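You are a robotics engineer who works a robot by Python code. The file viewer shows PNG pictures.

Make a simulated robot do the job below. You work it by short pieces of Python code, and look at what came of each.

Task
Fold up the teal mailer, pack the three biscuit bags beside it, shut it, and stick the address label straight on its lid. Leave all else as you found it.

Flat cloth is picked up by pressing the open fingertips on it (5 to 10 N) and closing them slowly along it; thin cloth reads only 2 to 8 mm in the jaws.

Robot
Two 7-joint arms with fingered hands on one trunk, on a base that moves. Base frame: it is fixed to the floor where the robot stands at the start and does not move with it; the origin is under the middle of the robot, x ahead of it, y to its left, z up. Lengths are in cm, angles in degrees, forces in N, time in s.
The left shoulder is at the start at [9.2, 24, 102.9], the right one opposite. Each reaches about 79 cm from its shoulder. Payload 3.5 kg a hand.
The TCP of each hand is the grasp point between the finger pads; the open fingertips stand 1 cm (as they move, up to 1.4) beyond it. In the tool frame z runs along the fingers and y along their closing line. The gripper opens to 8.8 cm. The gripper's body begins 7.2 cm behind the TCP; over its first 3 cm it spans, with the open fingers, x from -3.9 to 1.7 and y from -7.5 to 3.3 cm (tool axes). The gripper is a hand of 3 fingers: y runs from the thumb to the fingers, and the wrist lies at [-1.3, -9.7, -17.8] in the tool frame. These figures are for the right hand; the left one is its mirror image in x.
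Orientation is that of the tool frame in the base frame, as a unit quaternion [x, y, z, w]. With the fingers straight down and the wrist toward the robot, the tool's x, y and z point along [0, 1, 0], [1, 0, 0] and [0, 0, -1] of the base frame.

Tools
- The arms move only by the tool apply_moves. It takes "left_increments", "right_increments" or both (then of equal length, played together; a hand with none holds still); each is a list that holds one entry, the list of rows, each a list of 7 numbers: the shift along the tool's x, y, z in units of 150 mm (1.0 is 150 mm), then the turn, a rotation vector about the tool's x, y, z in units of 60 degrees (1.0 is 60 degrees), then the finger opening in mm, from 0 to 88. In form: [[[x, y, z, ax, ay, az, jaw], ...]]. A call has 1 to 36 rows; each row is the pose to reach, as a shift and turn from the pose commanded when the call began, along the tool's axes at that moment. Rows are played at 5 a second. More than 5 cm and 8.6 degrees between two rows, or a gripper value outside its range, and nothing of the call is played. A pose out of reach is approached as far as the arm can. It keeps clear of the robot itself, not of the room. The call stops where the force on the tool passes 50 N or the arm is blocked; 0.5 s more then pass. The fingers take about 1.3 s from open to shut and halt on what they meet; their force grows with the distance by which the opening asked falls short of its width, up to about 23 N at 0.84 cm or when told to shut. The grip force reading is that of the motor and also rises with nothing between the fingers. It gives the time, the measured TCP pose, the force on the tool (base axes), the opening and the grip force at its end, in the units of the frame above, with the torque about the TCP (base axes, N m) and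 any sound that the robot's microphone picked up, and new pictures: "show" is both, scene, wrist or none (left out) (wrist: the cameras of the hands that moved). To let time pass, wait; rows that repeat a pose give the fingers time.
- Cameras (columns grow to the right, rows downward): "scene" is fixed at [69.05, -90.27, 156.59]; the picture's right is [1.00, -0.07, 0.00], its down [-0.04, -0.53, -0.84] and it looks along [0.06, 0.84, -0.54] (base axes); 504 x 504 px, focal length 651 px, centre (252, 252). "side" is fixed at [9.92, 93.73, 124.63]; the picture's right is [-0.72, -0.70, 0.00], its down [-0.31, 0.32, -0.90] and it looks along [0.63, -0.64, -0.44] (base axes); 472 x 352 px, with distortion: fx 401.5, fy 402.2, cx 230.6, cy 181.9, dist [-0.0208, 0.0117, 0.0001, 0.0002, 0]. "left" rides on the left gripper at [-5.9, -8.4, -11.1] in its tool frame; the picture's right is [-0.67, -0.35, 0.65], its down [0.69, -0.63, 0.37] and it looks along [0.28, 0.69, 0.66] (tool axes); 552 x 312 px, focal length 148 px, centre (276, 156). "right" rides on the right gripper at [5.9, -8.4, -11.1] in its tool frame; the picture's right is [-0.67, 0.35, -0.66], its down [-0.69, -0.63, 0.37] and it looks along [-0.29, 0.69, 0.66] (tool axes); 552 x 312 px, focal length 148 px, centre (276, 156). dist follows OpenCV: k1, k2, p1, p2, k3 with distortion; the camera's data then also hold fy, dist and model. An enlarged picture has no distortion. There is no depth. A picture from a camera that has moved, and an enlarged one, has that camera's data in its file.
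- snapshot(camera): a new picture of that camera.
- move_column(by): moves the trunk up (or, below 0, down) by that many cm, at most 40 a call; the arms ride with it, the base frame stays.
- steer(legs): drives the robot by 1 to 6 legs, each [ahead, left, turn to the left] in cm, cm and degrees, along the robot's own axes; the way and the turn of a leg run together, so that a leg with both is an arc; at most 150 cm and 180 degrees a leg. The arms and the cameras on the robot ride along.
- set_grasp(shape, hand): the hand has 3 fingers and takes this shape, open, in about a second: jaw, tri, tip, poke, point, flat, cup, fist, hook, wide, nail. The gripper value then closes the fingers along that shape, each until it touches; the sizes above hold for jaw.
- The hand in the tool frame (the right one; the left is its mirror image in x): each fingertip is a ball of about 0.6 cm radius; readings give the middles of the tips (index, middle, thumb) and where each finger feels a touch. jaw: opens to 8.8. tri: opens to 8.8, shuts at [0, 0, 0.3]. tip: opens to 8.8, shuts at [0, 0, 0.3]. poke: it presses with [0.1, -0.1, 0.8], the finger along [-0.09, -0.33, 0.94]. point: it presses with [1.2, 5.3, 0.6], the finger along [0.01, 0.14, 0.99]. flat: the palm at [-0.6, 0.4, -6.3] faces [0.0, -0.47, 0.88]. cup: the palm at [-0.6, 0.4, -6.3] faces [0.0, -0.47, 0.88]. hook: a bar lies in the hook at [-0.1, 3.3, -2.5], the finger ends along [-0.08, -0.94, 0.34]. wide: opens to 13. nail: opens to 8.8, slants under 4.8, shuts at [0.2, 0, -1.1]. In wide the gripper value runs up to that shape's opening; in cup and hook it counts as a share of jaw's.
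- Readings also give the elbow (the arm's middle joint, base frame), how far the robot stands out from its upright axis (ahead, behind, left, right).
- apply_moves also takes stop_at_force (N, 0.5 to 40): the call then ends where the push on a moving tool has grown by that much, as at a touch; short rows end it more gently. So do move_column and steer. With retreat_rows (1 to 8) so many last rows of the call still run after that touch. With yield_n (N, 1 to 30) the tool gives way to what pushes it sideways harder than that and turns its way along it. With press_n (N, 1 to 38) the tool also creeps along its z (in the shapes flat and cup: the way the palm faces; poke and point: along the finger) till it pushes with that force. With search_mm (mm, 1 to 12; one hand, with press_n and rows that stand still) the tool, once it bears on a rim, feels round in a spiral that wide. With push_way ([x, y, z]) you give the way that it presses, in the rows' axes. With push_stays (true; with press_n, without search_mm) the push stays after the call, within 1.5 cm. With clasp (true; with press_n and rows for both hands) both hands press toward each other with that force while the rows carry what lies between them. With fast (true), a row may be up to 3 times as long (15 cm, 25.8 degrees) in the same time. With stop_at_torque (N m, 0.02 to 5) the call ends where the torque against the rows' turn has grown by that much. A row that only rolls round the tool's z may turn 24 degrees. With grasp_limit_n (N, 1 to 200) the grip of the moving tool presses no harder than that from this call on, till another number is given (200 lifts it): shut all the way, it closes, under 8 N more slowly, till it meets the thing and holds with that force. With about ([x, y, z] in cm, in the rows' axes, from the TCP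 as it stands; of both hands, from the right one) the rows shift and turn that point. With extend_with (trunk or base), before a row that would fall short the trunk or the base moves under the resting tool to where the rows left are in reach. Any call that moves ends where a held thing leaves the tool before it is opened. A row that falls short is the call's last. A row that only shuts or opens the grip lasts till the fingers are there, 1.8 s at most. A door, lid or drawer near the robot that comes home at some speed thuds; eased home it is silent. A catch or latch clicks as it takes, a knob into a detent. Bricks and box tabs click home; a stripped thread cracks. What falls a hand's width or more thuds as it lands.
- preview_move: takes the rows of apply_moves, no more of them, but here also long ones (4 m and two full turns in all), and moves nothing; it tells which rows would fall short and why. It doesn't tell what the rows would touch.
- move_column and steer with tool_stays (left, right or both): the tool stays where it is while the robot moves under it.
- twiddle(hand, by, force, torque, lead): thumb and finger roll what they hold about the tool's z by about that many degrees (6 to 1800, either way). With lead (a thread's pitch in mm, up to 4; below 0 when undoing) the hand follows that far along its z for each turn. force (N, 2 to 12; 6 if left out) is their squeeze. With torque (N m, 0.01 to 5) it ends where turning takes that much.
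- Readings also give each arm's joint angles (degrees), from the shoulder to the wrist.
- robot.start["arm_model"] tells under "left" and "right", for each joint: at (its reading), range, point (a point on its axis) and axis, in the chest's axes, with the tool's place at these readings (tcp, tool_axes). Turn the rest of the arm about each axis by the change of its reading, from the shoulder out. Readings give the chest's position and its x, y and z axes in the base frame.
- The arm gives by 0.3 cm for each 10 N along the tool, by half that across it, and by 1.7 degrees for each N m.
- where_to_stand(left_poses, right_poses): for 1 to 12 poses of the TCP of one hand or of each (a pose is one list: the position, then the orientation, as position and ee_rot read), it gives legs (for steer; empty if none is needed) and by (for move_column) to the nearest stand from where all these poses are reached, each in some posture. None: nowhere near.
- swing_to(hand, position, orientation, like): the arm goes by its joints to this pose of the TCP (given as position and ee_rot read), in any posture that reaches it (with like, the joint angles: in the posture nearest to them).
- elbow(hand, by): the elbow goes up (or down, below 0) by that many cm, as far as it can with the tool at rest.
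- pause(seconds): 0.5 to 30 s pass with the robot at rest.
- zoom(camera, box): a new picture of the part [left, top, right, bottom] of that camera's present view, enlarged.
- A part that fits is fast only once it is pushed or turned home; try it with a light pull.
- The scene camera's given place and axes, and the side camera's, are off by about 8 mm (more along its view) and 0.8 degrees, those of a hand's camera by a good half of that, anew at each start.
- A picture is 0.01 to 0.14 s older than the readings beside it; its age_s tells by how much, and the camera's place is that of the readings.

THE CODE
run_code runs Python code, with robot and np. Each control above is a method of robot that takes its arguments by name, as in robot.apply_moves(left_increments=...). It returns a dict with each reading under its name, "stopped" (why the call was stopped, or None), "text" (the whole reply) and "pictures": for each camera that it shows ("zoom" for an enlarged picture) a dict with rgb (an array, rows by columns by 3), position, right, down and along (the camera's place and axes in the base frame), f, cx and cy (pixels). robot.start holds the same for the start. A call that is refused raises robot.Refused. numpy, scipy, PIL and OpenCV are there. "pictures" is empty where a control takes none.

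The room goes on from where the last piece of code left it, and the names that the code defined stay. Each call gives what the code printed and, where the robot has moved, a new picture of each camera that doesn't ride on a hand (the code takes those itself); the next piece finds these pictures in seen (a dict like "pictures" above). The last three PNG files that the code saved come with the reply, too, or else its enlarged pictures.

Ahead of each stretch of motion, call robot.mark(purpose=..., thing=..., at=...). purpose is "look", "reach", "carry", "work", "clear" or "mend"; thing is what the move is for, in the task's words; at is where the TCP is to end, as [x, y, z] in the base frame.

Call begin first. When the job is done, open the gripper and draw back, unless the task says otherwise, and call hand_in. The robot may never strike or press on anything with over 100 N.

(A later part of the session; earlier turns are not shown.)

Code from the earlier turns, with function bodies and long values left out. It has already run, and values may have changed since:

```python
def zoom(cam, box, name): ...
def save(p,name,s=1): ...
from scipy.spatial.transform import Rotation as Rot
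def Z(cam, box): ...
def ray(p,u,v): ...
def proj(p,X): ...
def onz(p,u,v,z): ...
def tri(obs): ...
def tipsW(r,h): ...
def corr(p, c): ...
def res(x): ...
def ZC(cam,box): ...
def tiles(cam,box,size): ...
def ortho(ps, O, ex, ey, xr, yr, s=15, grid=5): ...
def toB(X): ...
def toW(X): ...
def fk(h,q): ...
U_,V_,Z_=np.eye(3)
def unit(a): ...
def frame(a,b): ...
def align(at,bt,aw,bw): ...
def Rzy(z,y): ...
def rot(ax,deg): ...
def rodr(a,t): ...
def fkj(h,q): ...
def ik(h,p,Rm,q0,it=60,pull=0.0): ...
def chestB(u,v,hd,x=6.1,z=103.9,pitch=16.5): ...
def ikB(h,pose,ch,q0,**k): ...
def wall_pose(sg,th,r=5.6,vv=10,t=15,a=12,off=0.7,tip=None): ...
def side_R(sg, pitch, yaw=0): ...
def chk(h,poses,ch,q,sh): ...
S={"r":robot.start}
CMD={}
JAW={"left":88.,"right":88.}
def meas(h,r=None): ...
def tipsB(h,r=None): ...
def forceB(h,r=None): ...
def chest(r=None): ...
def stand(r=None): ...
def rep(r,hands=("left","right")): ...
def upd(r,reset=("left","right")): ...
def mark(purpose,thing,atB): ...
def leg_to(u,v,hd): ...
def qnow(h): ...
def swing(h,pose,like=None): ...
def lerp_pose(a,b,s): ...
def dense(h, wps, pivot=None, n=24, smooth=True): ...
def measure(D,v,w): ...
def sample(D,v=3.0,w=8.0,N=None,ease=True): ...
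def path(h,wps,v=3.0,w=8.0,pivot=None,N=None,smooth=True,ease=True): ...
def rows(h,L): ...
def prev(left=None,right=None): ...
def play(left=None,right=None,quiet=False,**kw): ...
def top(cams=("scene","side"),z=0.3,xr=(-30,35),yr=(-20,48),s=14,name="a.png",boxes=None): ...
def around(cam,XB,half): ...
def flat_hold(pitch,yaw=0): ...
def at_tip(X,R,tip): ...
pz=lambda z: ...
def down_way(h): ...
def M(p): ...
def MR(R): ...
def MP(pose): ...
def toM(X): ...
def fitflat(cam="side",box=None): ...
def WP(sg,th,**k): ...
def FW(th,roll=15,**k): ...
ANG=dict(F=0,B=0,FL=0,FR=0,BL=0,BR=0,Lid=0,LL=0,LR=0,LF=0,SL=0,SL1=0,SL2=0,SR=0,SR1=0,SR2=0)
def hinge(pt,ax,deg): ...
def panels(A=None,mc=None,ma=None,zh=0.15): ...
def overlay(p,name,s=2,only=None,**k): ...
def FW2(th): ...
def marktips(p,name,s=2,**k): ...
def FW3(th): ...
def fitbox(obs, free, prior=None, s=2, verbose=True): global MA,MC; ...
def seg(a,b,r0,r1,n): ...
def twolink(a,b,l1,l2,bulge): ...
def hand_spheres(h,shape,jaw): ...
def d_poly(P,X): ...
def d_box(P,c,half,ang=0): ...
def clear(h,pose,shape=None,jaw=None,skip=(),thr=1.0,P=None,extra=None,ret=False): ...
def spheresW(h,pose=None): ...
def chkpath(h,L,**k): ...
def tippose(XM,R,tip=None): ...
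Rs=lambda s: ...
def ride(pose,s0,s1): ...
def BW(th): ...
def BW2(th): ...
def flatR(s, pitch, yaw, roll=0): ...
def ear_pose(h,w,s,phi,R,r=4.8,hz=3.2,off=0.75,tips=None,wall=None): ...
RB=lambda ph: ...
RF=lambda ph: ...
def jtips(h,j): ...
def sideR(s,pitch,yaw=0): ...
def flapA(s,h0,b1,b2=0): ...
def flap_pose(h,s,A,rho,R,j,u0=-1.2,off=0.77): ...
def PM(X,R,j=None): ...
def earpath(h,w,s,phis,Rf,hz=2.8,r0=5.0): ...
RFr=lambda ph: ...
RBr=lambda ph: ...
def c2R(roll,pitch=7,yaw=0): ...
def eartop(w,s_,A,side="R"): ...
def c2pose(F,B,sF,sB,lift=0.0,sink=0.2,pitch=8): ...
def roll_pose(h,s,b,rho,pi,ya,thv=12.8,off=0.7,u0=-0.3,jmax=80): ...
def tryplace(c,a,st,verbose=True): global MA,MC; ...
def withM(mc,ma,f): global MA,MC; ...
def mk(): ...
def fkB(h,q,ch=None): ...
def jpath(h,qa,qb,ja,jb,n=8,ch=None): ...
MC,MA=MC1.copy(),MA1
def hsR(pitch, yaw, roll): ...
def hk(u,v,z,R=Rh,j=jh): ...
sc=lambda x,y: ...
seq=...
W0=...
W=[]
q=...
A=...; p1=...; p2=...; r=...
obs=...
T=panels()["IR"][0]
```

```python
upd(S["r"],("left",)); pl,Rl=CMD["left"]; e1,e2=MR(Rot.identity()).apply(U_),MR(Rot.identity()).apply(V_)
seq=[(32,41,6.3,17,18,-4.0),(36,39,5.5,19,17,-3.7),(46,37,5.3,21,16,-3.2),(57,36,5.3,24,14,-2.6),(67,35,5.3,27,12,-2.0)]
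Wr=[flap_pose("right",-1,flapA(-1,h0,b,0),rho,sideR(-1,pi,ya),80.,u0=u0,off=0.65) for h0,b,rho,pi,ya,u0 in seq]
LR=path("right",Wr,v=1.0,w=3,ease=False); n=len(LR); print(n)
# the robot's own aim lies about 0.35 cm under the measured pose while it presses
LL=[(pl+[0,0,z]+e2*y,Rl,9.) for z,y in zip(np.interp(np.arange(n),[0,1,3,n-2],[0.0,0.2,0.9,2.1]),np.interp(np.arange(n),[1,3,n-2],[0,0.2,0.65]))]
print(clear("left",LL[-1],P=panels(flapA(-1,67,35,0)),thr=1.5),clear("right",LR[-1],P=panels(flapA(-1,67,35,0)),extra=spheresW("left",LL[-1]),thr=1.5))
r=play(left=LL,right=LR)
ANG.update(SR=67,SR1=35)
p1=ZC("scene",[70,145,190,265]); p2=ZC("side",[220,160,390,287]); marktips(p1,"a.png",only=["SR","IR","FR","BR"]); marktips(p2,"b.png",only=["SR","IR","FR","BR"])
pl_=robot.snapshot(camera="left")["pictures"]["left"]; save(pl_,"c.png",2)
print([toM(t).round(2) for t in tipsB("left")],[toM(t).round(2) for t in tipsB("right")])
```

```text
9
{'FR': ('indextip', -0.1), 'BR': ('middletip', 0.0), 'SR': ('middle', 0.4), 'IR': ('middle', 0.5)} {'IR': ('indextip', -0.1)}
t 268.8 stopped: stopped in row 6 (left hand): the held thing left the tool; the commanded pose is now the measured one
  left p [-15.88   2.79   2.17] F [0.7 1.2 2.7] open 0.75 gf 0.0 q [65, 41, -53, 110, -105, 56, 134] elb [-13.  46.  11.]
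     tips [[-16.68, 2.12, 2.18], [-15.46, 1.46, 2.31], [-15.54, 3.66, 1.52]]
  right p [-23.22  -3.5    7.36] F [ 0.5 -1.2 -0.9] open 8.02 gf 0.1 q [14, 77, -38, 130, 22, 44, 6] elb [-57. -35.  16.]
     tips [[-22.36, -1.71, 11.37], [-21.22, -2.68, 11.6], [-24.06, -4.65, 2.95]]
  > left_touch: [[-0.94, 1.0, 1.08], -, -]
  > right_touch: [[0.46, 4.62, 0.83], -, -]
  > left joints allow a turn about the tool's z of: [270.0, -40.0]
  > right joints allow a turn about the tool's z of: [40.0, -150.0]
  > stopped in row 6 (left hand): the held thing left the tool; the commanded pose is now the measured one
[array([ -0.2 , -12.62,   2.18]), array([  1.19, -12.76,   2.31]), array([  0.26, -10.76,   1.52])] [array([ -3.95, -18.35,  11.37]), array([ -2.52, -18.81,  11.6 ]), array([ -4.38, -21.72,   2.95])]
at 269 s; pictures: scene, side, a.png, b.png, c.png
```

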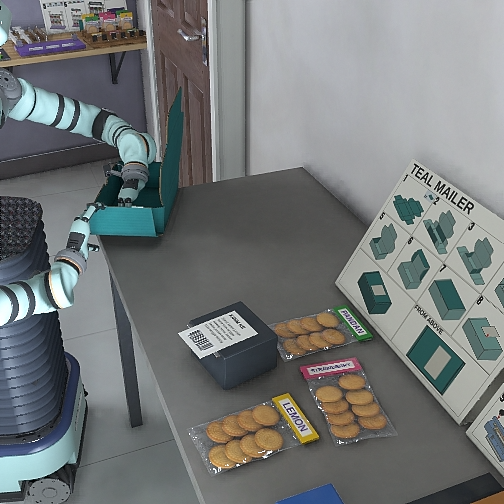

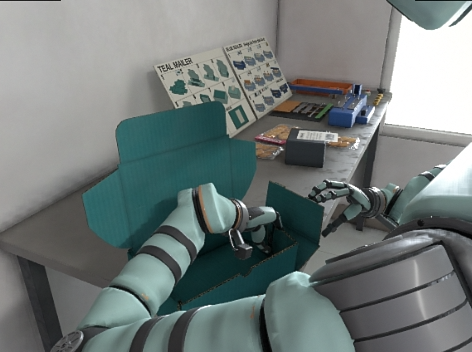

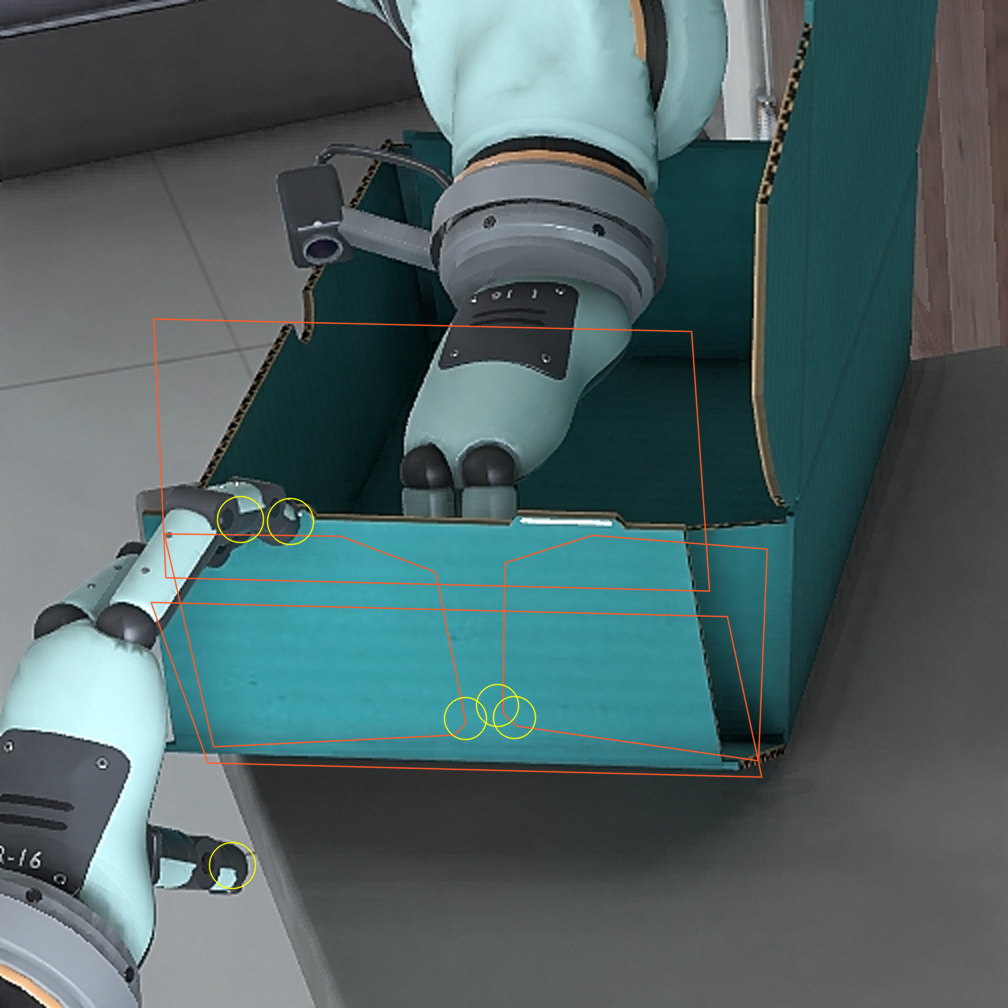

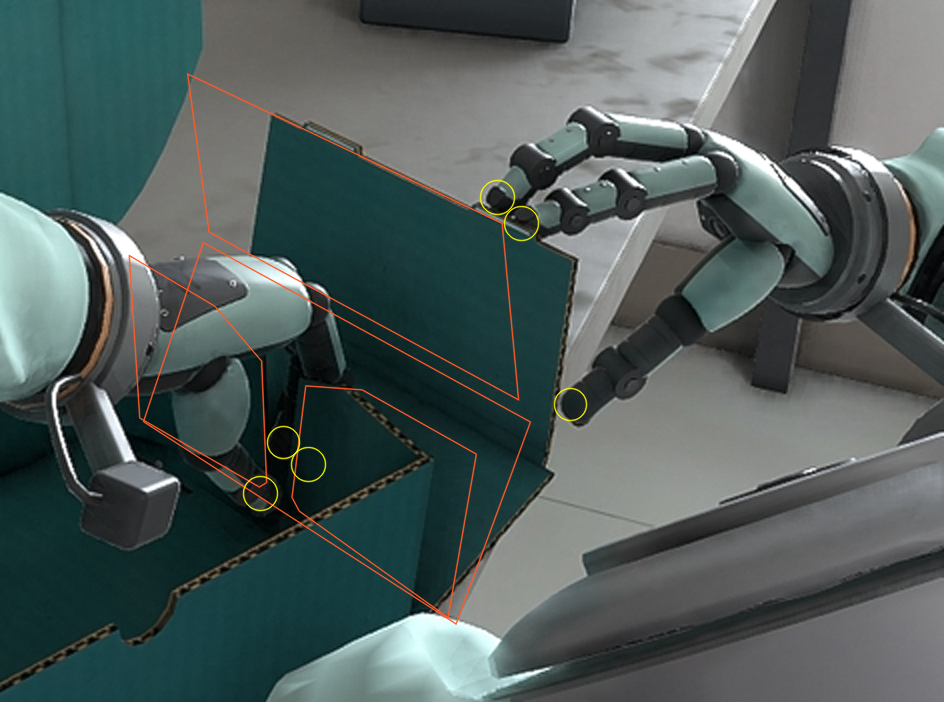

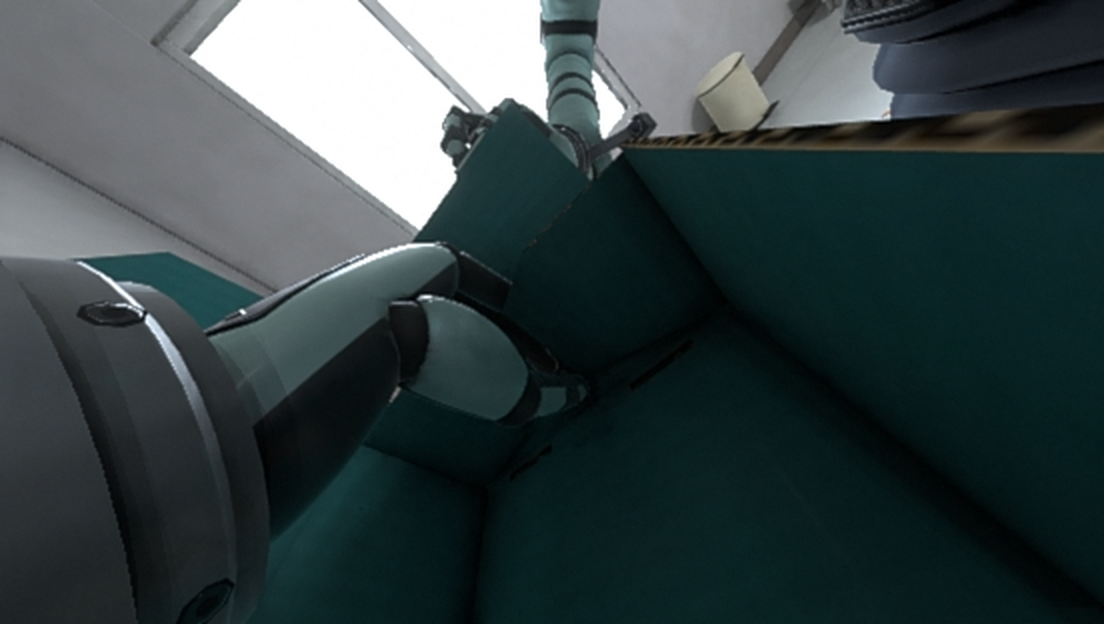

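```python
MC[2]=0.3
obs=[(p1,145,514,"IR",-7.1,-27.1),(p1,685,529,"IR",7.1,-27.1),(p1,738,767,"SR",7.75,-19.3),(p1,785,748,"SR",7.75,-12),(p1,791,515,"B",14.85,-11.7),(p1,388,143,"F",-14.9,11.7),(p2,274,117,"IR",7.1,-27.1),(p2,576,259,"IR",-7.1,-27.1),(p2,552,473,"SR",-7.75,-19.3),(p2,431,456,"F",-14.9,-11.7),(p2,352,390,"FR",-14.35,-16.5)]
ANG.update(SR=30,SR1=45)
fitbox(obs,["u","v","z","a","SR","SR1","F","B","FR"]); MC[2]=0
print([toM(t).round(2) for t in tipsB("left")],[toM(t).round(2) for t in tipsB("right")])
def rollik(c,a):
    def f():
        q=qnow("right")
        for h0,b,rho,pi,ya,j,u0 in [(60,35,5.3,25,13,80,-2.4),(90,35,5.3,35,7,80,-1),(90,60,5.3,48,5,75,-1),(90,90,5.3,62,3,63,-.8),(90,135,5.3,74,0,46,-.4),(90,180,5.5,76,0,6,0)]:
            A=flapA(-1,h0,b/2,b/2); ps=flap_pose("right",-1,A,rho,sideR(-1,pi,ya),j,u0=u0)
            for k in range(3): q,e,J=ikB("right",ps[:2],chest(),q)
            print("  ",(h0,b),ps[0].round(1),np.round(q).astype(int),np.round(e,2),J[3].round(0))
    withM([c[0],c[1],0],a,f)
rollik(MC,MA); print(); rollik((-12.5,9.5),-19)
```

```text
{'u': np.float64(-10.55), 'v': np.float64(14.84), 'z': np.float64(0.06), 'a': np.float64(-23.08), 'SR': np.float64(27.04), 'SR1': np.float64(55.93), 'F': np.float64(86.82), 'B': np.float64(84.42), 'FR': np.float64(73.73)} res cm [0.11 0.05 0.04 0.05 0.06 0.04 0.11 0.08 0.12 0.04 0.12]
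[array([ -0.66, -14.1 ,   2.18]), array([  0.73, -14.23,   2.31]), array([ -0.21, -12.24,   1.52])] [array([ -4.38, -19.85,  11.37]), array([ -2.95, -20.3 ,  11.6 ]), array([ -4.79, -23.22,   2.95])]
   (60, 35) [-20.6  -0.8   8.5] [ 25  74 -42 131  26  31  14] 0.0 [-53. -35.  15.]
   (90, 35) [-16.8   4.2   9.3] [ 50  71 -56 129  28  14  28] 0.0 [-45. -35.  17.]
   (90, 60) [-16.2   5.5   8.7] [ 71  74 -72 131  32   3  39] 0.0 [-40. -35.  23.]
   (90, 90) [-15.4   6.5   7.2] [ 99  70 -96 129  39  -3  46] 0.0 [-35. -32.  30.]
   (90, 135) [-15.   6.   4.] [ 117   61 -117  124   43   -1   46] 0.0 [-31. -28.  36.]
   (90, 180) [-15.2   4.4   2. ] [ 117   61 -120  123   42    0   45] 0.0 [-31. -28.  35.]

   (60, 35) [-21.4  -6.8   8.5] [ 26  84 -43 123  15  51  20] 0.0 [-54. -37.  20.]
   (90, 35) [-17.9  -1.5   9.3] [ 48  81 -55 124   9  33  41] 0.0 [-48. -36.  21.]
   (90, 60) [-17.4  -0.2   8.7] [ 68  83 -71 127   1  22  60] 0.0 [-44. -36.  25.]
   (90, 90) [-16.7   0.8   7.2] [ 97  80 -98 127 -12  15  82] 0.0 [-39. -34.  31.]
   (90, 135) [-16.3   0.3   4. ] [ 114   71 -117  123  -19   14   92] 0.0 [-35. -31.  35.]
   (90, 180) [-16.4  -1.2   2. ] [ 112   71 -118  121  -21   15   90] 0.0 [-35. -31.  34.]
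at 269 s; pictures: none, as the robot has not moved
```

```python
upd(S["r"]); JAW["left"]=9.
Wl=[hk(0.1,-14.2,2.9,sideR(1,70,0),18.),hk(0.2,-14.2,3.6,sideR(1,71,0),38.),hk(0.22,-14.15,3.85,sideR(1,72,0),55.),hk(0.22,-14.1,3.4,sideR(1,72,0),55.)]
for ps in Wl: print(toM(ps[0]+ps[1].apply(jtips("left",ps[2])[2])).round(2))
LL=path("left",Wl,v=0.7,w=3,ease=False); print(len(LL))
seq=[(25,47,6.2,19,17,-4,74),(24,43,4.6,19,17,-4,62)]
Wr=[flap_pose("right",-1,flapA(-1,h0,b,0),rho,sideR(-1,pi,ya),float(j),u0=u0,off=0.75) for h0,b,rho,pi,ya,u0,j in seq]
LR=path("right",Wr,v=1.0,w=3,ease=False); print(len(LR)); chkpath("right",LR,P=panels(flapA(-1,24,43,0)),thr=0.8)
mark("mend","mailer: hold the base and the right ears again",Wl[-1][0])
r=play(left=LL,right=LR)
print([toM(t).round(2) for t in tipsB("left")])
if not r["stopped"]:
    r=play(left=[CMD["left"]+(55.,)]*3,press_n=10,push_way=down_way("left"),push_stays=True)
ANG.update(SR=24,SR1=43)
p1=ZC("scene",[70,145,190,265]); p2=ZC("side",[220,160,390,287]); marktips(p1,"a.png",only=["SR","IR","FR","BR"]); marktips(p2,"b.png",only=["SR","IR","FR","BR"])
p3=Z("left",[220,60,420,200]); save(p3,"c.png",2)
print([toM(t).round(2) for t in tipsB("left")],[toM(t).round(2) for t in tipsB("right")])
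```

```text
[ -0.1  -11.32   1.86]
[-0.   -9.39  2.  ]
[ 0.02 -7.69  1.85]
[ 0.02 -7.64  1.4 ]
5
4
   row 0 {'IR': ('index', -0.1)}
   row 1 {'IR': ('middletip', -0.8)}
   row 2 {'IR': ('indextip', -0.4)}
   row 3 {'IR': ('indextip', -0.0)}
t 270.3 stopped: None
  left p [-14.7    4.95   2.42] F [ 0.5 -0.4  0.3] open 5.43 gf 0.2 q [66, 44, -52, 110, -101, 60, 129] elb [-12.  46.  13.]
     tips [[-16.41, 2.09, 3.1], [-15.18, 1.59, 3.1], [-13.46, 7.78, 1.16]]
  right p [-23.98  -4.29   4.11] F [-0.3  0.4 -0.2] open 6.47 gf 7.7 q [11, 73, -40, 125, 17, 49, 3] elb [-58. -34.  14.]
     tips [[-23.38, -2.73, 7.64], [-22.17, -3.84, 7.6], [-24.67, -5.07, 0.34]]
  > left joints allow a turn about the tool's z of: [270.0, -40.0]
  > right joints allow a turn about the tool's z of: [50.0, -160.0]
[array([ -0.4 , -14.02,   3.1 ]), array([  0.93, -14.  ,   3.1 ]), array([ 0.09, -7.63,  1.16])]
t 271.1 stopped: None
  left p [-14.73   5.21   2.28] F [ 0.8  0.8 11.5] open 5.44 gf 0.1 q [67, 44, -53, 109, -101, 60, 129] elb [-13.  46.  13.]
     tips [[-16.43, 2.52, 3.0], [-15.21, 1.84, 2.92], [-13.48, 8.06, 1.05]]
  > left_mean force: [0.49, 0.81, 7.23]
  > left_still pressing with: 10
  > left_touch: [-, -, [-0.33, -3.64, 1.02]]
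  > right_mean force: [0.12, 0.18, -0.14]
  > left joints allow a turn about the tool's z of: [270.0, -40.0]
[array([ -0.58, -13.63,   3.  ]), array([  0.81, -13.78,   2.92]), array([-0.04, -7.39,  1.05])] [array([ -4.98, -21.29,   7.51]), array([ -3.49, -21.73,   7.51]), array([ -5.17, -23.79,   0.55])]
at 271 s; pictures: scene, side, a.png, b.png, c.png
```

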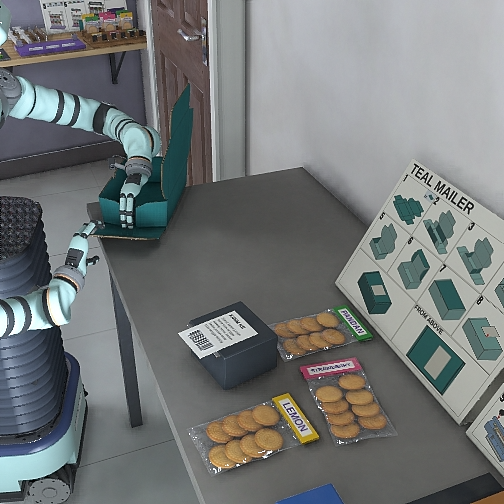

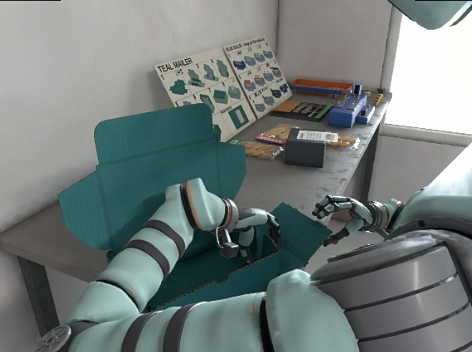

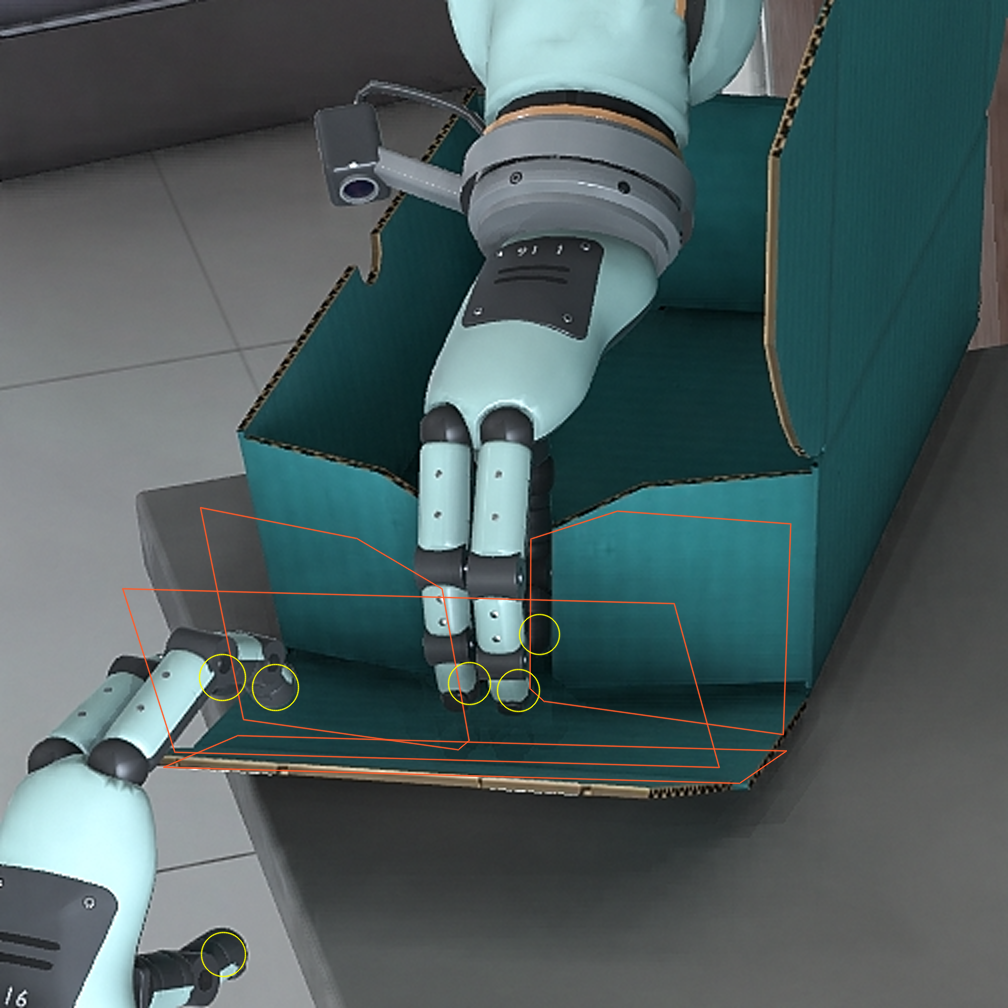

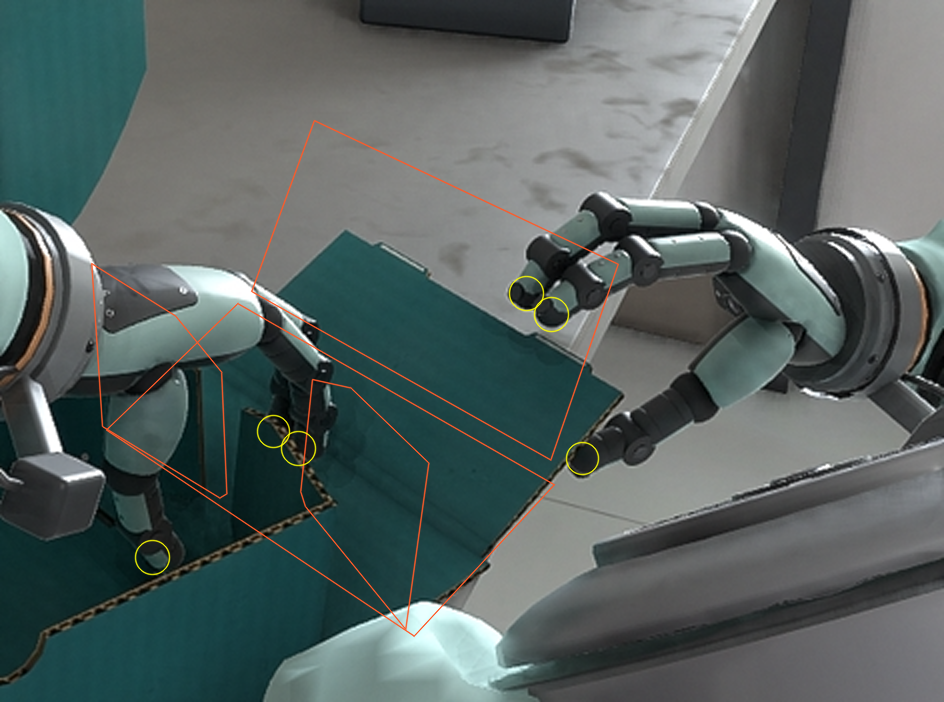

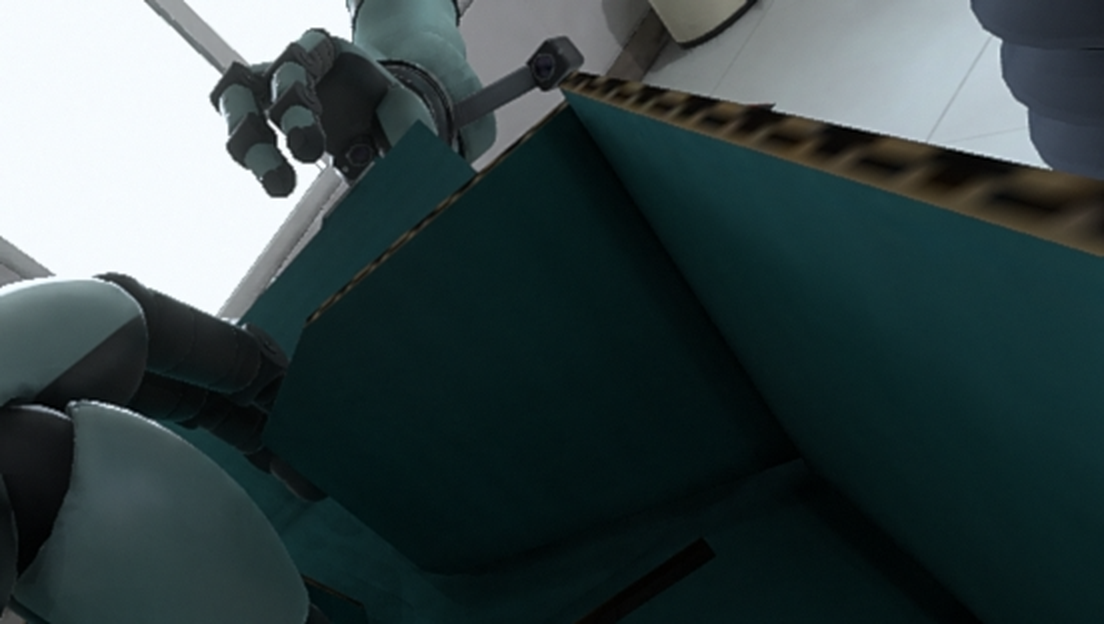

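```python
MC[2]=0.14
obs=[(p1,648,792,"IR",7.1,-27.1),(p1,752,783,"SR",7.75,-19.3),(p1,811,688,"SR",7.75,-12),(p1,819,464,"B",14.85,-11.7),(p1,241,432,"F",-14.9,-11.7),(p1,470,93,"F",-14.9,11.7),(p2,345,231,"IR",7.1,-27.1),(p2,623,396,"IR",-7.1,-27.1),(p2,488,566,"SR",-7.75,-19.3),(p2,332,502,"F",-14.9,-11.7),(p2,245,409,"FR",-13.1,-18.9),(p1,376,468,"FR",-14.35,-16.5),(p1,642,486,"BR",14.35,-16.5),(p1,553,527,"BR",13.1,-18.9)]
ANG.update(SR=10,SR1=20,BR=72)
fitbox(obs,["u","v","a","SR","SR1","F","B","FR","BR"]); MC[2]=0
print([toM(t).round(2) for t in tipsB("left")],[toM(t).round(2) for t in tipsB("right")])
P=panels()
for n in ("FR","BR","IR"): print(n,[toM(x).round(2).tolist() for x in P[n][1]])
marktips(p1,"a.png",only=["SR","IR","FR","BR"])
```

```text
{'u': np.float64(-8.17), 'v': np.float64(17.63), 'a': np.float64(-27.14), 'SR': np.float64(10.47), 'SR1': np.float64(18.48), 'F': np.float64(85.33), 'B': np.float64(84.22), 'FR': np.float64(70.82), 'BR': np.float64(69.15)} res cm [0.09 0.1  0.15 0.06 0.14 0.16 0.03 0.04 0.07 0.09 0.05 0.16 0.03 0.04]
[array([ -0.46, -17.21,   3.  ]), array([  0.94, -17.26,   2.92]), array([ -0.36, -10.95,   1.05])] [array([ -4.3 , -25.16,   7.51]), array([ -2.79, -25.5 ,   7.51]), array([ -4.32, -27.67,   0.55])]
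FR [[-7.63, -11.7, 0.5], [-1.23, -13.93, 1.02], [-0.88, -14.07, 1.4], [-1.27, -14.07, 6.19], [-3.63, -13.28, 7.25], [-8.18, -11.7, 7.23]]
BR [[7.64, -11.7, 0.5], [1.31, -14.12, 1.14], [0.98, -14.26, 1.52], [1.46, -14.26, 6.3], [3.82, -13.41, 7.32], [8.31, -11.7, 7.21]]
IR [[-7.3, -19.79, 1.81], [-7.1, -26.0, 5.25], [7.1, -26.0, 5.25], [7.3, -19.79, 1.81]]
at 271 s; pictures: a.png
```

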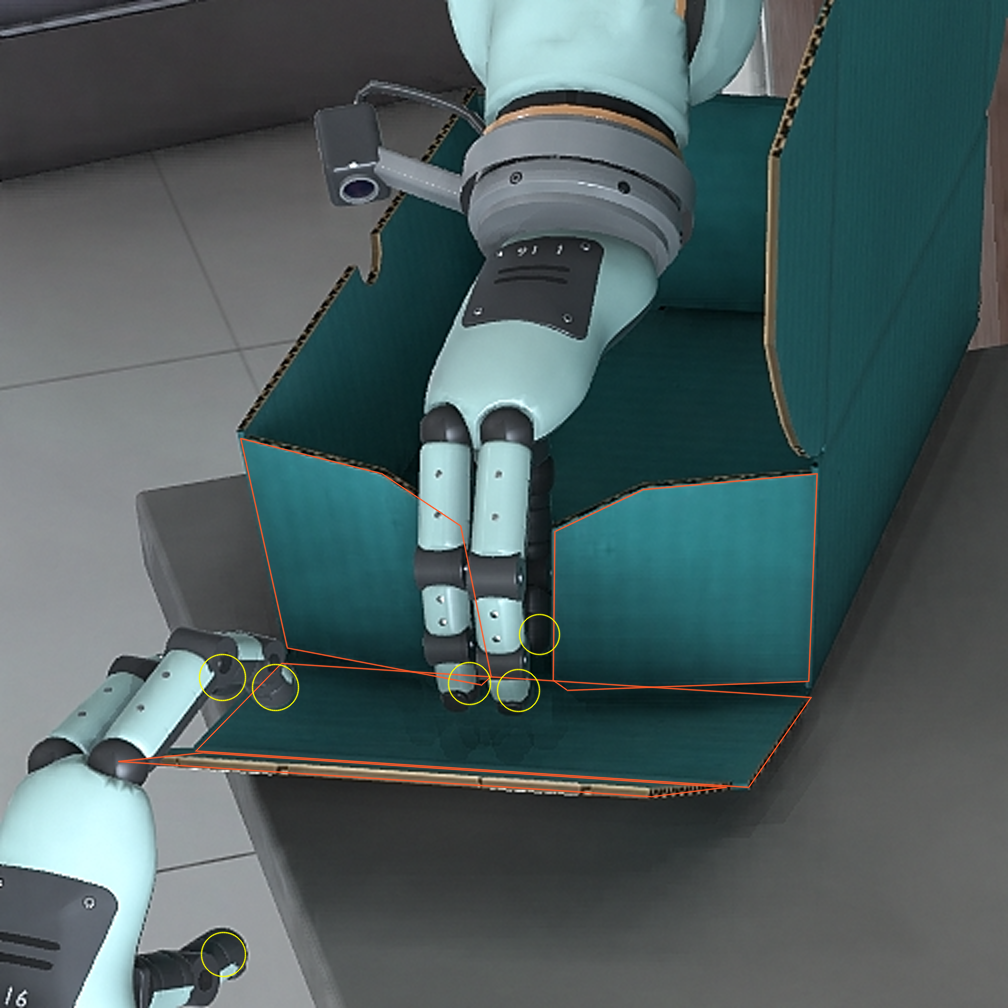

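```python
upd(S["r"]); JAW["right"]=62.
T=panels()["IR"][0]; nrm=T[:3,2]; C=(T@[-3.0,-25.3,0.15,1])[:3]
ang=ANG["SR"]+ANG["SR1"]
Rp=rot(nrm,-16)*sideR(-1,ang,0); print(MR(Rot.identity()).inv().apply(Rp.apply(Z_)).round(2), MR(Rot.identity()).inv().apply(CMD["right"][1].apply(Z_)).round(2))
pp=C-Rp.apply([0,0,0.25])
L=path("right",[(pp-Rp.apply([0,0,1.0]),Rp,46.),(pp,Rp,26.)],v=1.0,w=3,ease=False); chkpath("right",L,thr=0.7)
mark("mend","mailer: pinch the right flap",pp)
r=play(right=L+[(pp,Rp,0.)],grasp_limit_n=12)
print([toM(t).round(2) for t in tipsB("right")])
p2=ZC("side",[220,160,390,287]); marktips(p2,"b.png",only=["SR","IR","FR","BR"])
```

```text
[ 0.28  0.84 -0.47] [ 0.22  0.92 -0.33]
t 274.2 stopped: None
  right p [-21.97  -3.12   4.62] F [ 0.9 -0.3 -0.2] open 0.0 gf 12.2 q [15, 75, -38, 130, 22, 33, 3] elb [-57. -35.  15.]
     tips [[-22.05, -2.54, 4.62], [-21.1, -3.4, 4.86], [-22.01, -3.25, 3.75]]
  > left_still pressing with: 10
  > left_touch: [-, -, [-0.29, -3.68, 0.92]]
  > right_touch: [[0.57, -0.07, 0.36], [-0.85, -0.07, 0.33], [-0.02, -0.42, 0.29]]
  > right joints allow a turn about the tool's z of: [50.0, -150.0]
[array([ -3.16, -24.28,   4.62]), array([ -1.91, -24.62,   4.86]), array([ -2.79, -24.9 ,   3.75])]
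at 274 s; pictures: scene, side, b.png
```

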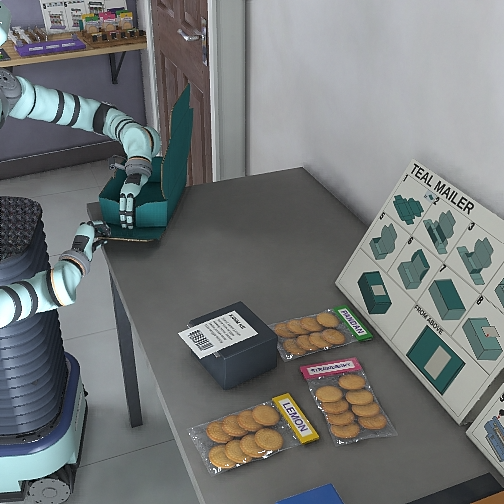

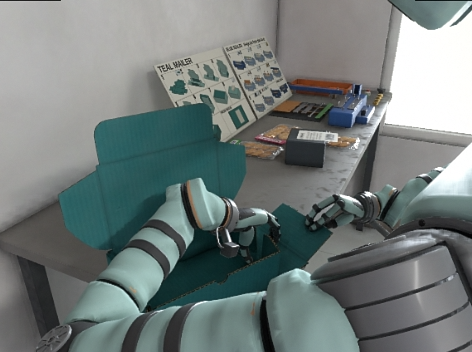

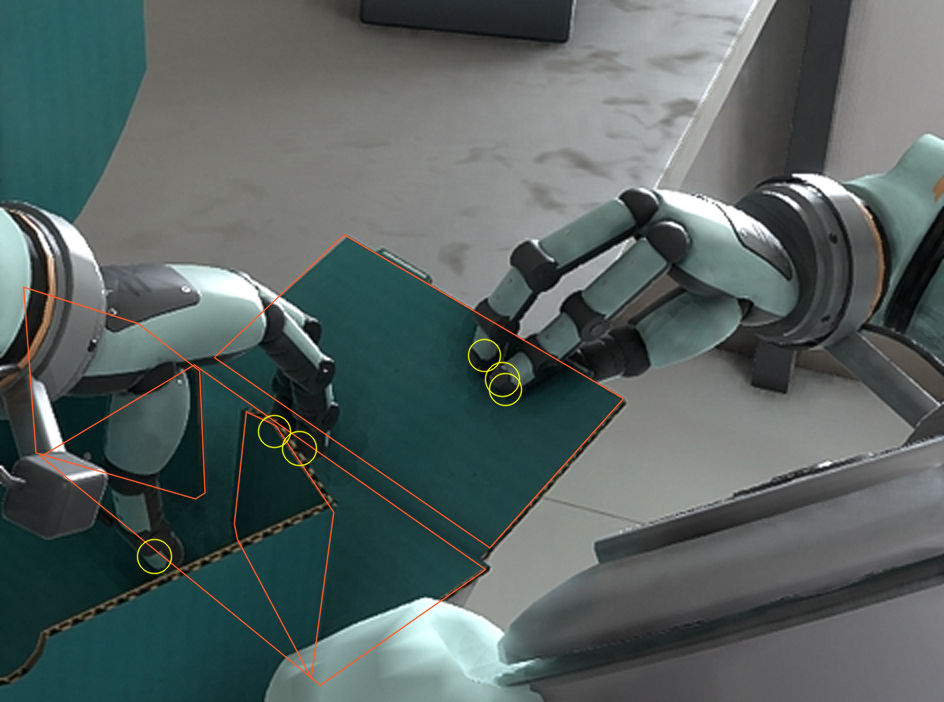

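```python
pr_,Rr=CMD["right"]; pl,Rl=CMD["left"]
dR=rot(Z_,5); dt=np.array([-0.8,-9,0])
MC1=pr_+dt+dR.apply(MC-pr_); MC1[2]=0; MA1=MA+5; print(MC1,MA1)
tl=withM(MC1,MA1,lambda:hk(0.2,-15.9,5.1,sideR(1,64,0),55.))
pre=[(pl+[0,0,0.7],Rl,55.),(pl+[0,0,1.3],Rl,55.)]
N=9; ss=np.cumsum(np.r_[0.5,np.ones(N-2),0.5]); ss/=ss[-1]
LL=pre+[lerp_pose(pre[-1][:2],tl[:2],s)+(55.,) for s in ss]
LR=[(pr_,Rr,0.)]*2+[lerp_pose((pr_,Rr),(pr_+dt,dR*Rr),s)+(0.,) for s in ss]
mark("mend","mailer: pull it back onto the table",LR[-1][0])
r=play(left=LL,right=LR)
MC,MA=MC1.copy(),MA1
p1=ZC("scene",[70,160,190,280]); p2=ZC("side",[200,150,370,277]); marktips(p1,"a.png",only=["SR","IR","FR","BR"]); marktips(p2,"b.png",only=["SR","IR","FR","BR"])
print([toM(t).round(2) for t in tipsB("left")],[toM(t).round(2) for t in tipsB("right")])
```

```text
[-10.80783093   9.76879345   0.        ] -22.142350567347837
t 277.0 stopped: None
  left p [-15.55  -2.24   3.53] F [ 0.   0.  -0.3] open 5.43 gf 0.1 q [67, 33, -52, 102, -102, 54, 130] elb [-13.  41.  11.]
     tips [[-17.15, -4.82, 4.71], [-15.92, -5.49, 4.68], [-14.48, 0.56, 1.82]]
  right p [-22.86 -12.     4.55] F [-0.1 -0.3 -0.9] open 0.0 gf 12.5 q [15, 87, -39, 117, 10, 60, 8] elb [-56. -36.  21.]
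     tips [[-23.03, -11.34, 4.76], [-21.95, -12.12, 4.96], [-22.89, -12.16, 3.87]]
  > right_touch: [[0.49, -0.02, 0.29], [-0.87, 0.07, 0.27], [0.04, -0.3, 0.25]]
  > left joints allow a turn about the tool's z of: [270.0, -40.0]
  > right joints allow a turn about the tool's z of: [80.0, -180.0]
[array([ -0.37, -15.9 ,   4.71]), array([  1.02, -16.06,   4.68]), array([ 0.07, -9.91,  1.82])] [array([ -3.36, -24.16,   4.76]), array([ -2.07, -24.47,   4.96]), array([ -2.92, -24.87,   3.87])]
at 277 s; pictures: scene, side, a.png, b.png
```

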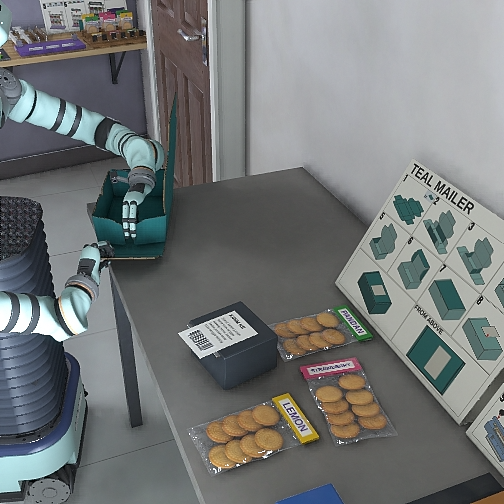

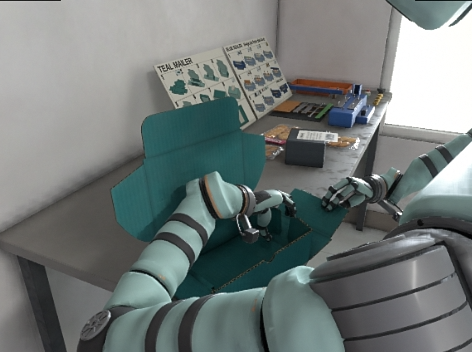

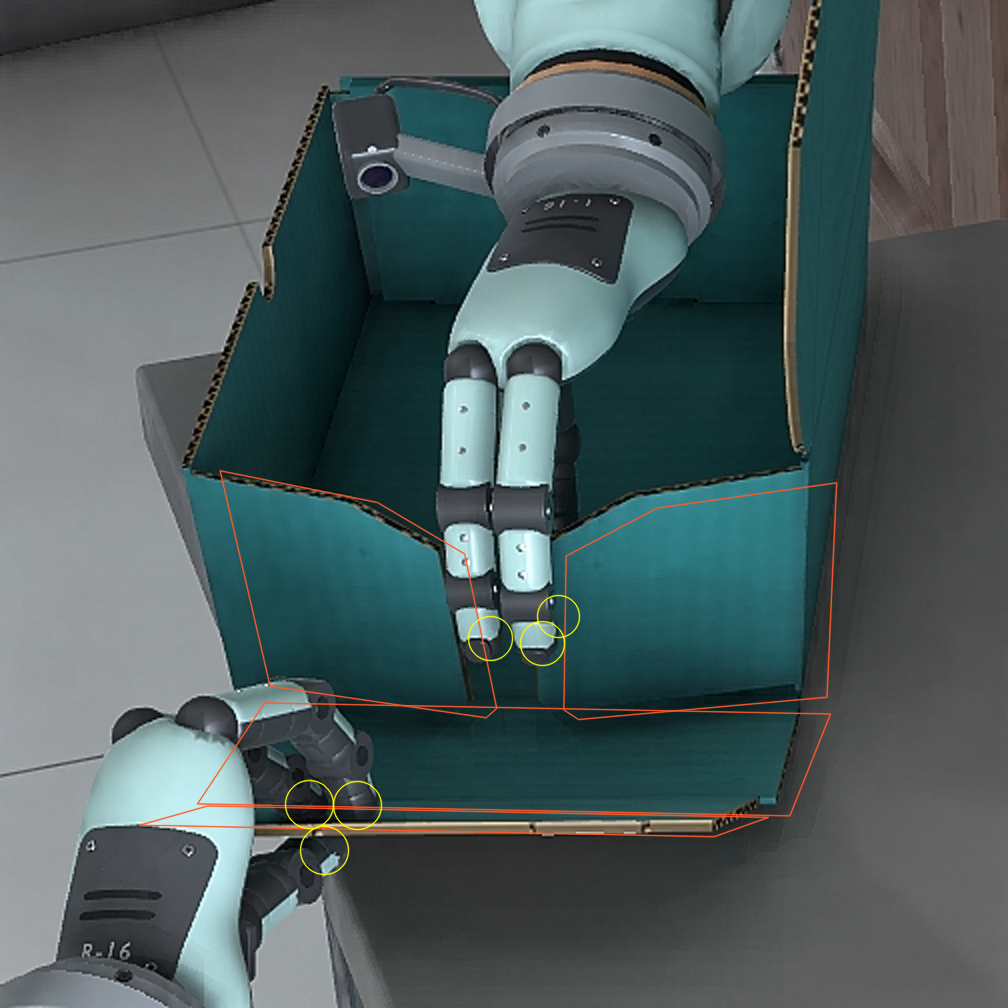

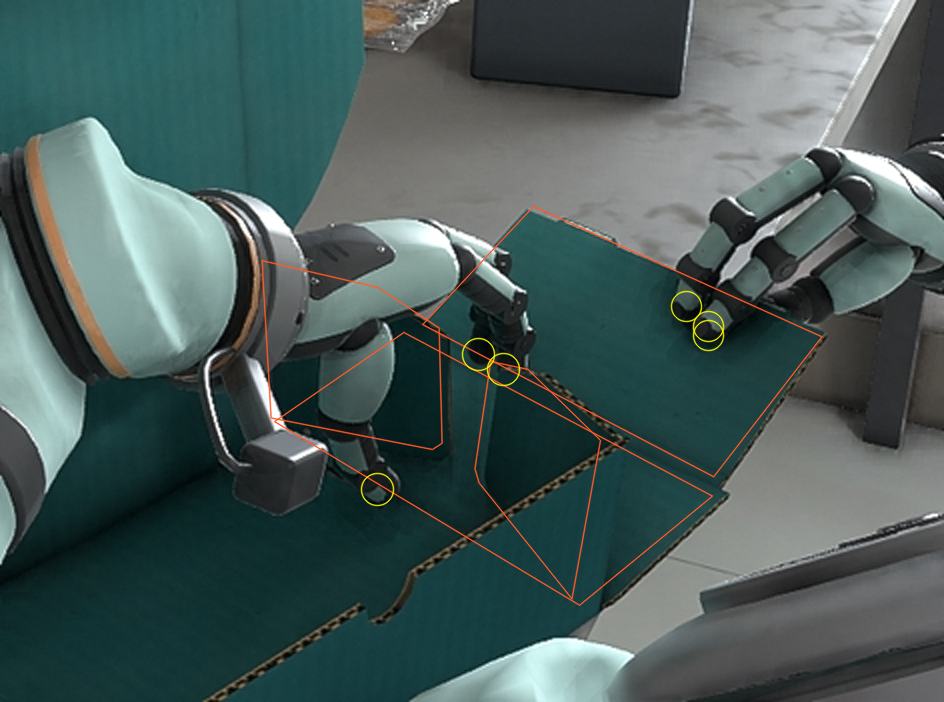

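```python
MC[2]=0.14
obs=[(p1,714,825,"IR",7.1,-27.1),(p1,776,797,"SR",7.75,-19.3),(p1,799,700,"SR",7.75,-12),(p1,806,465,"B",14.85,-11.7),(p1,187,467,"F",-14.9,-11.7),(p1,326,89,"F",-14.9,11.7),(p2,530,208,"IR",7.1,-27.1),(p2,826,335,"IR",-7.1,-27.1),(p2,729,494,"SR",-7.75,-19.3),(p2,626,439,"F",-14.9,-11.7),(p2,607,606,"SR",-7.75,-12),(p1,351,501,"FR",-14.35,-16.5),(p1,438,549,"FR",-13.1,-18.9),(p1,468,697,"FR",-8.3,-18.9),(p1,630,495,"BR",14.35,-16.5),(p1,537,699,"BR",8.3,-18.9)]
fitbox(obs,["u","v","a","SR","SR1","F","B","FR","BR"]); MC[2]=0
print([toM(t).round(2) for t in tipsB("left")],[toM(t).round(2) for t in tipsB("right")])
P=panels()
for n in ("FR","BR","IR"): print(n,[toM(x).round(2).tolist() for x in P[n][1]])
marktips(p1,"a.png",only=["SR","IR","FR","BR"]); print([ (proj(p1,toW(t))*2).round() for t in tipsB("left")])
```

```text
{'u': np.float64(-12.15), 'v': np.float64(10.38), 'a': np.float64(-19.08), 'SR': np.float64(10.95), 'SR1': np.float64(16.79), 'F': np.float64(85.6), 'B': np.float64(84.18), 'FR': np.float64(71.41), 'BR': np.float64(70.4)} res cm [0.03 0.05 0.08 0.06 0.07 0.05 0.07 0.14 0.03 0.08 0.13 0.06 0.05 0.17
 0.02 0.01]
[array([  0.24, -16.  ,   4.71]), array([  1.62, -16.23,   4.68]), array([  1.01, -10.04,   1.82])] [array([ -3.18, -24.08,   4.76]), array([ -1.9 , -24.47,   4.96]), array([ -2.78, -24.82,   3.87])]
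FR [[-7.63, -11.7, 0.5], [-1.2, -13.87, 0.99], [-0.85, -14.0, 1.37], [-1.22, -14.0, 6.16], [-3.58, -13.23, 7.23], [-8.15, -11.7, 7.23]]
BR [[7.64, -11.7, 0.5], [1.26, -13.98, 1.15], [0.92, -14.12, 1.53], [1.41, -14.12, 6.31], [3.79, -13.31, 7.32], [8.32, -11.7, 7.21]]
IR [[-7.3, -19.79, 1.86], [-7.1, -26.07, 5.17], [7.1, -26.07, 5.17], [7.3, -19.79, 1.86]]
[array([491., 639.]), array([543., 644.]), array([558., 617.])]
at 277 s; pictures: a.png
```

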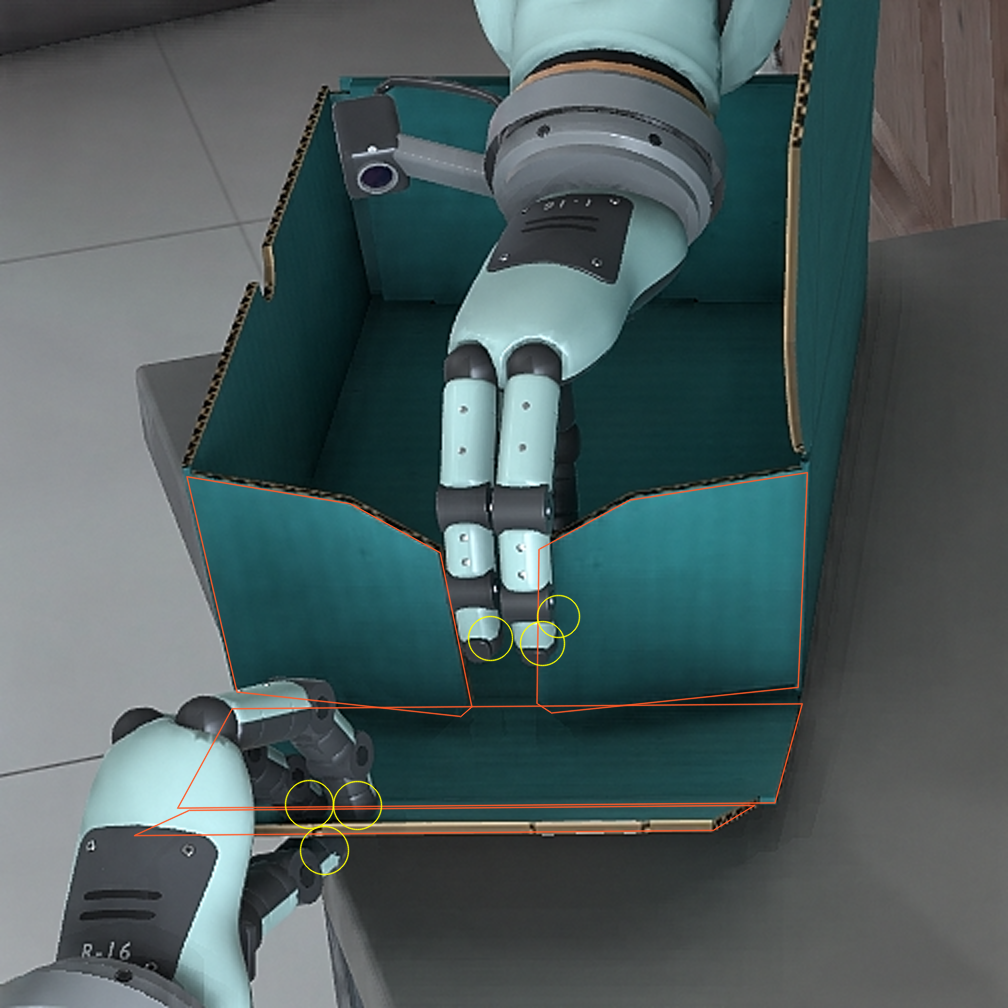

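```python
Wl=[hk(0.3,-15.7,4.0,sideR(1,73,0),55.),hk(0.17,-15.1,3.45,sideR(1,78,0),55.),hk(0.17,-14.1,3.45,sideR(1,78,0),55.),hk(0.2,-13.1,4.0,sideR(1,72,0),55.),hk(0.2,-12.45,4.65,sideR(1,64,0),55.)]
mark("work","mailer: draw the right ears in",Wl[-1][0])
LL=path("left",Wl,v=0.7,w=3.5,ease=False); print(len(LL))
r=play(left=LL,quiet=True); print(r["stopped"],[toM(t).round(2) for t in tipsB("left")])
upd(r,("left",))
r=play(left=[CMD["left"]+(55.,)]*4,press_n=11,push_way=down_way("left"),push_stays=True)
p1=ZC("scene",[70,160,190,280]); p2=ZC("side",[200,150,370,277]); ANG.update(FR=90,BR=90); marktips(p1,"a.png",only=["SR","IR","FR","BR"]); marktips(p2,"b.png",only=["SR","IR","FR","BR"])
print([toM(t).round(2) for t in tipsB("left")],[toM(t).round(2) for t in tipsB("right")])
```

```text
10
None [array([ -0.27, -12.6 ,   4.29]), array([  1.2 , -12.81,   4.26]), array([ 0.14, -6.6 ,  1.41])]
t 280.4 stopped: None
  left p [-15.09   1.48   2.73] F [ 0.9  3.2 11.1] open 5.41 gf 0.1 q [63, 39, -51, 108, -103, 52, 133] elb [-14.  45.  10.]
     tips [[-16.6, -1.35, 3.92], [-15.21, -1.88, 3.86], [-14.17, 4.16, 1.15]]
  > left_mean force: [0.89, 1.67, 6.61]
  > left_still pressing with: 11
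  > left_touch: [[-0.95, 3.84, -2.04], -, [-0.41, -3.68, 0.88]]
  > right_mean force: [0.67, -0.47, 0.27]
  > right_touch: [[0.49, 0.02, 0.34], [-0.95, 0.04, 0.38], [0.12, -0.3, 0.24]]
  > left joints allow a turn about the tool's z of: [260.0, -40.0]
[array([ -0.37, -12.54,   3.92]), array([  1.12, -12.59,   3.86]), array([ 0.13, -6.54,  1.15])] [array([ -3.19, -24.05,   4.75]), array([ -1.8 , -24.4 ,   4.87]), array([ -2.9 , -24.7 ,   3.85])]
at 280 s; pictures: scene, side, a.png, b.png
```

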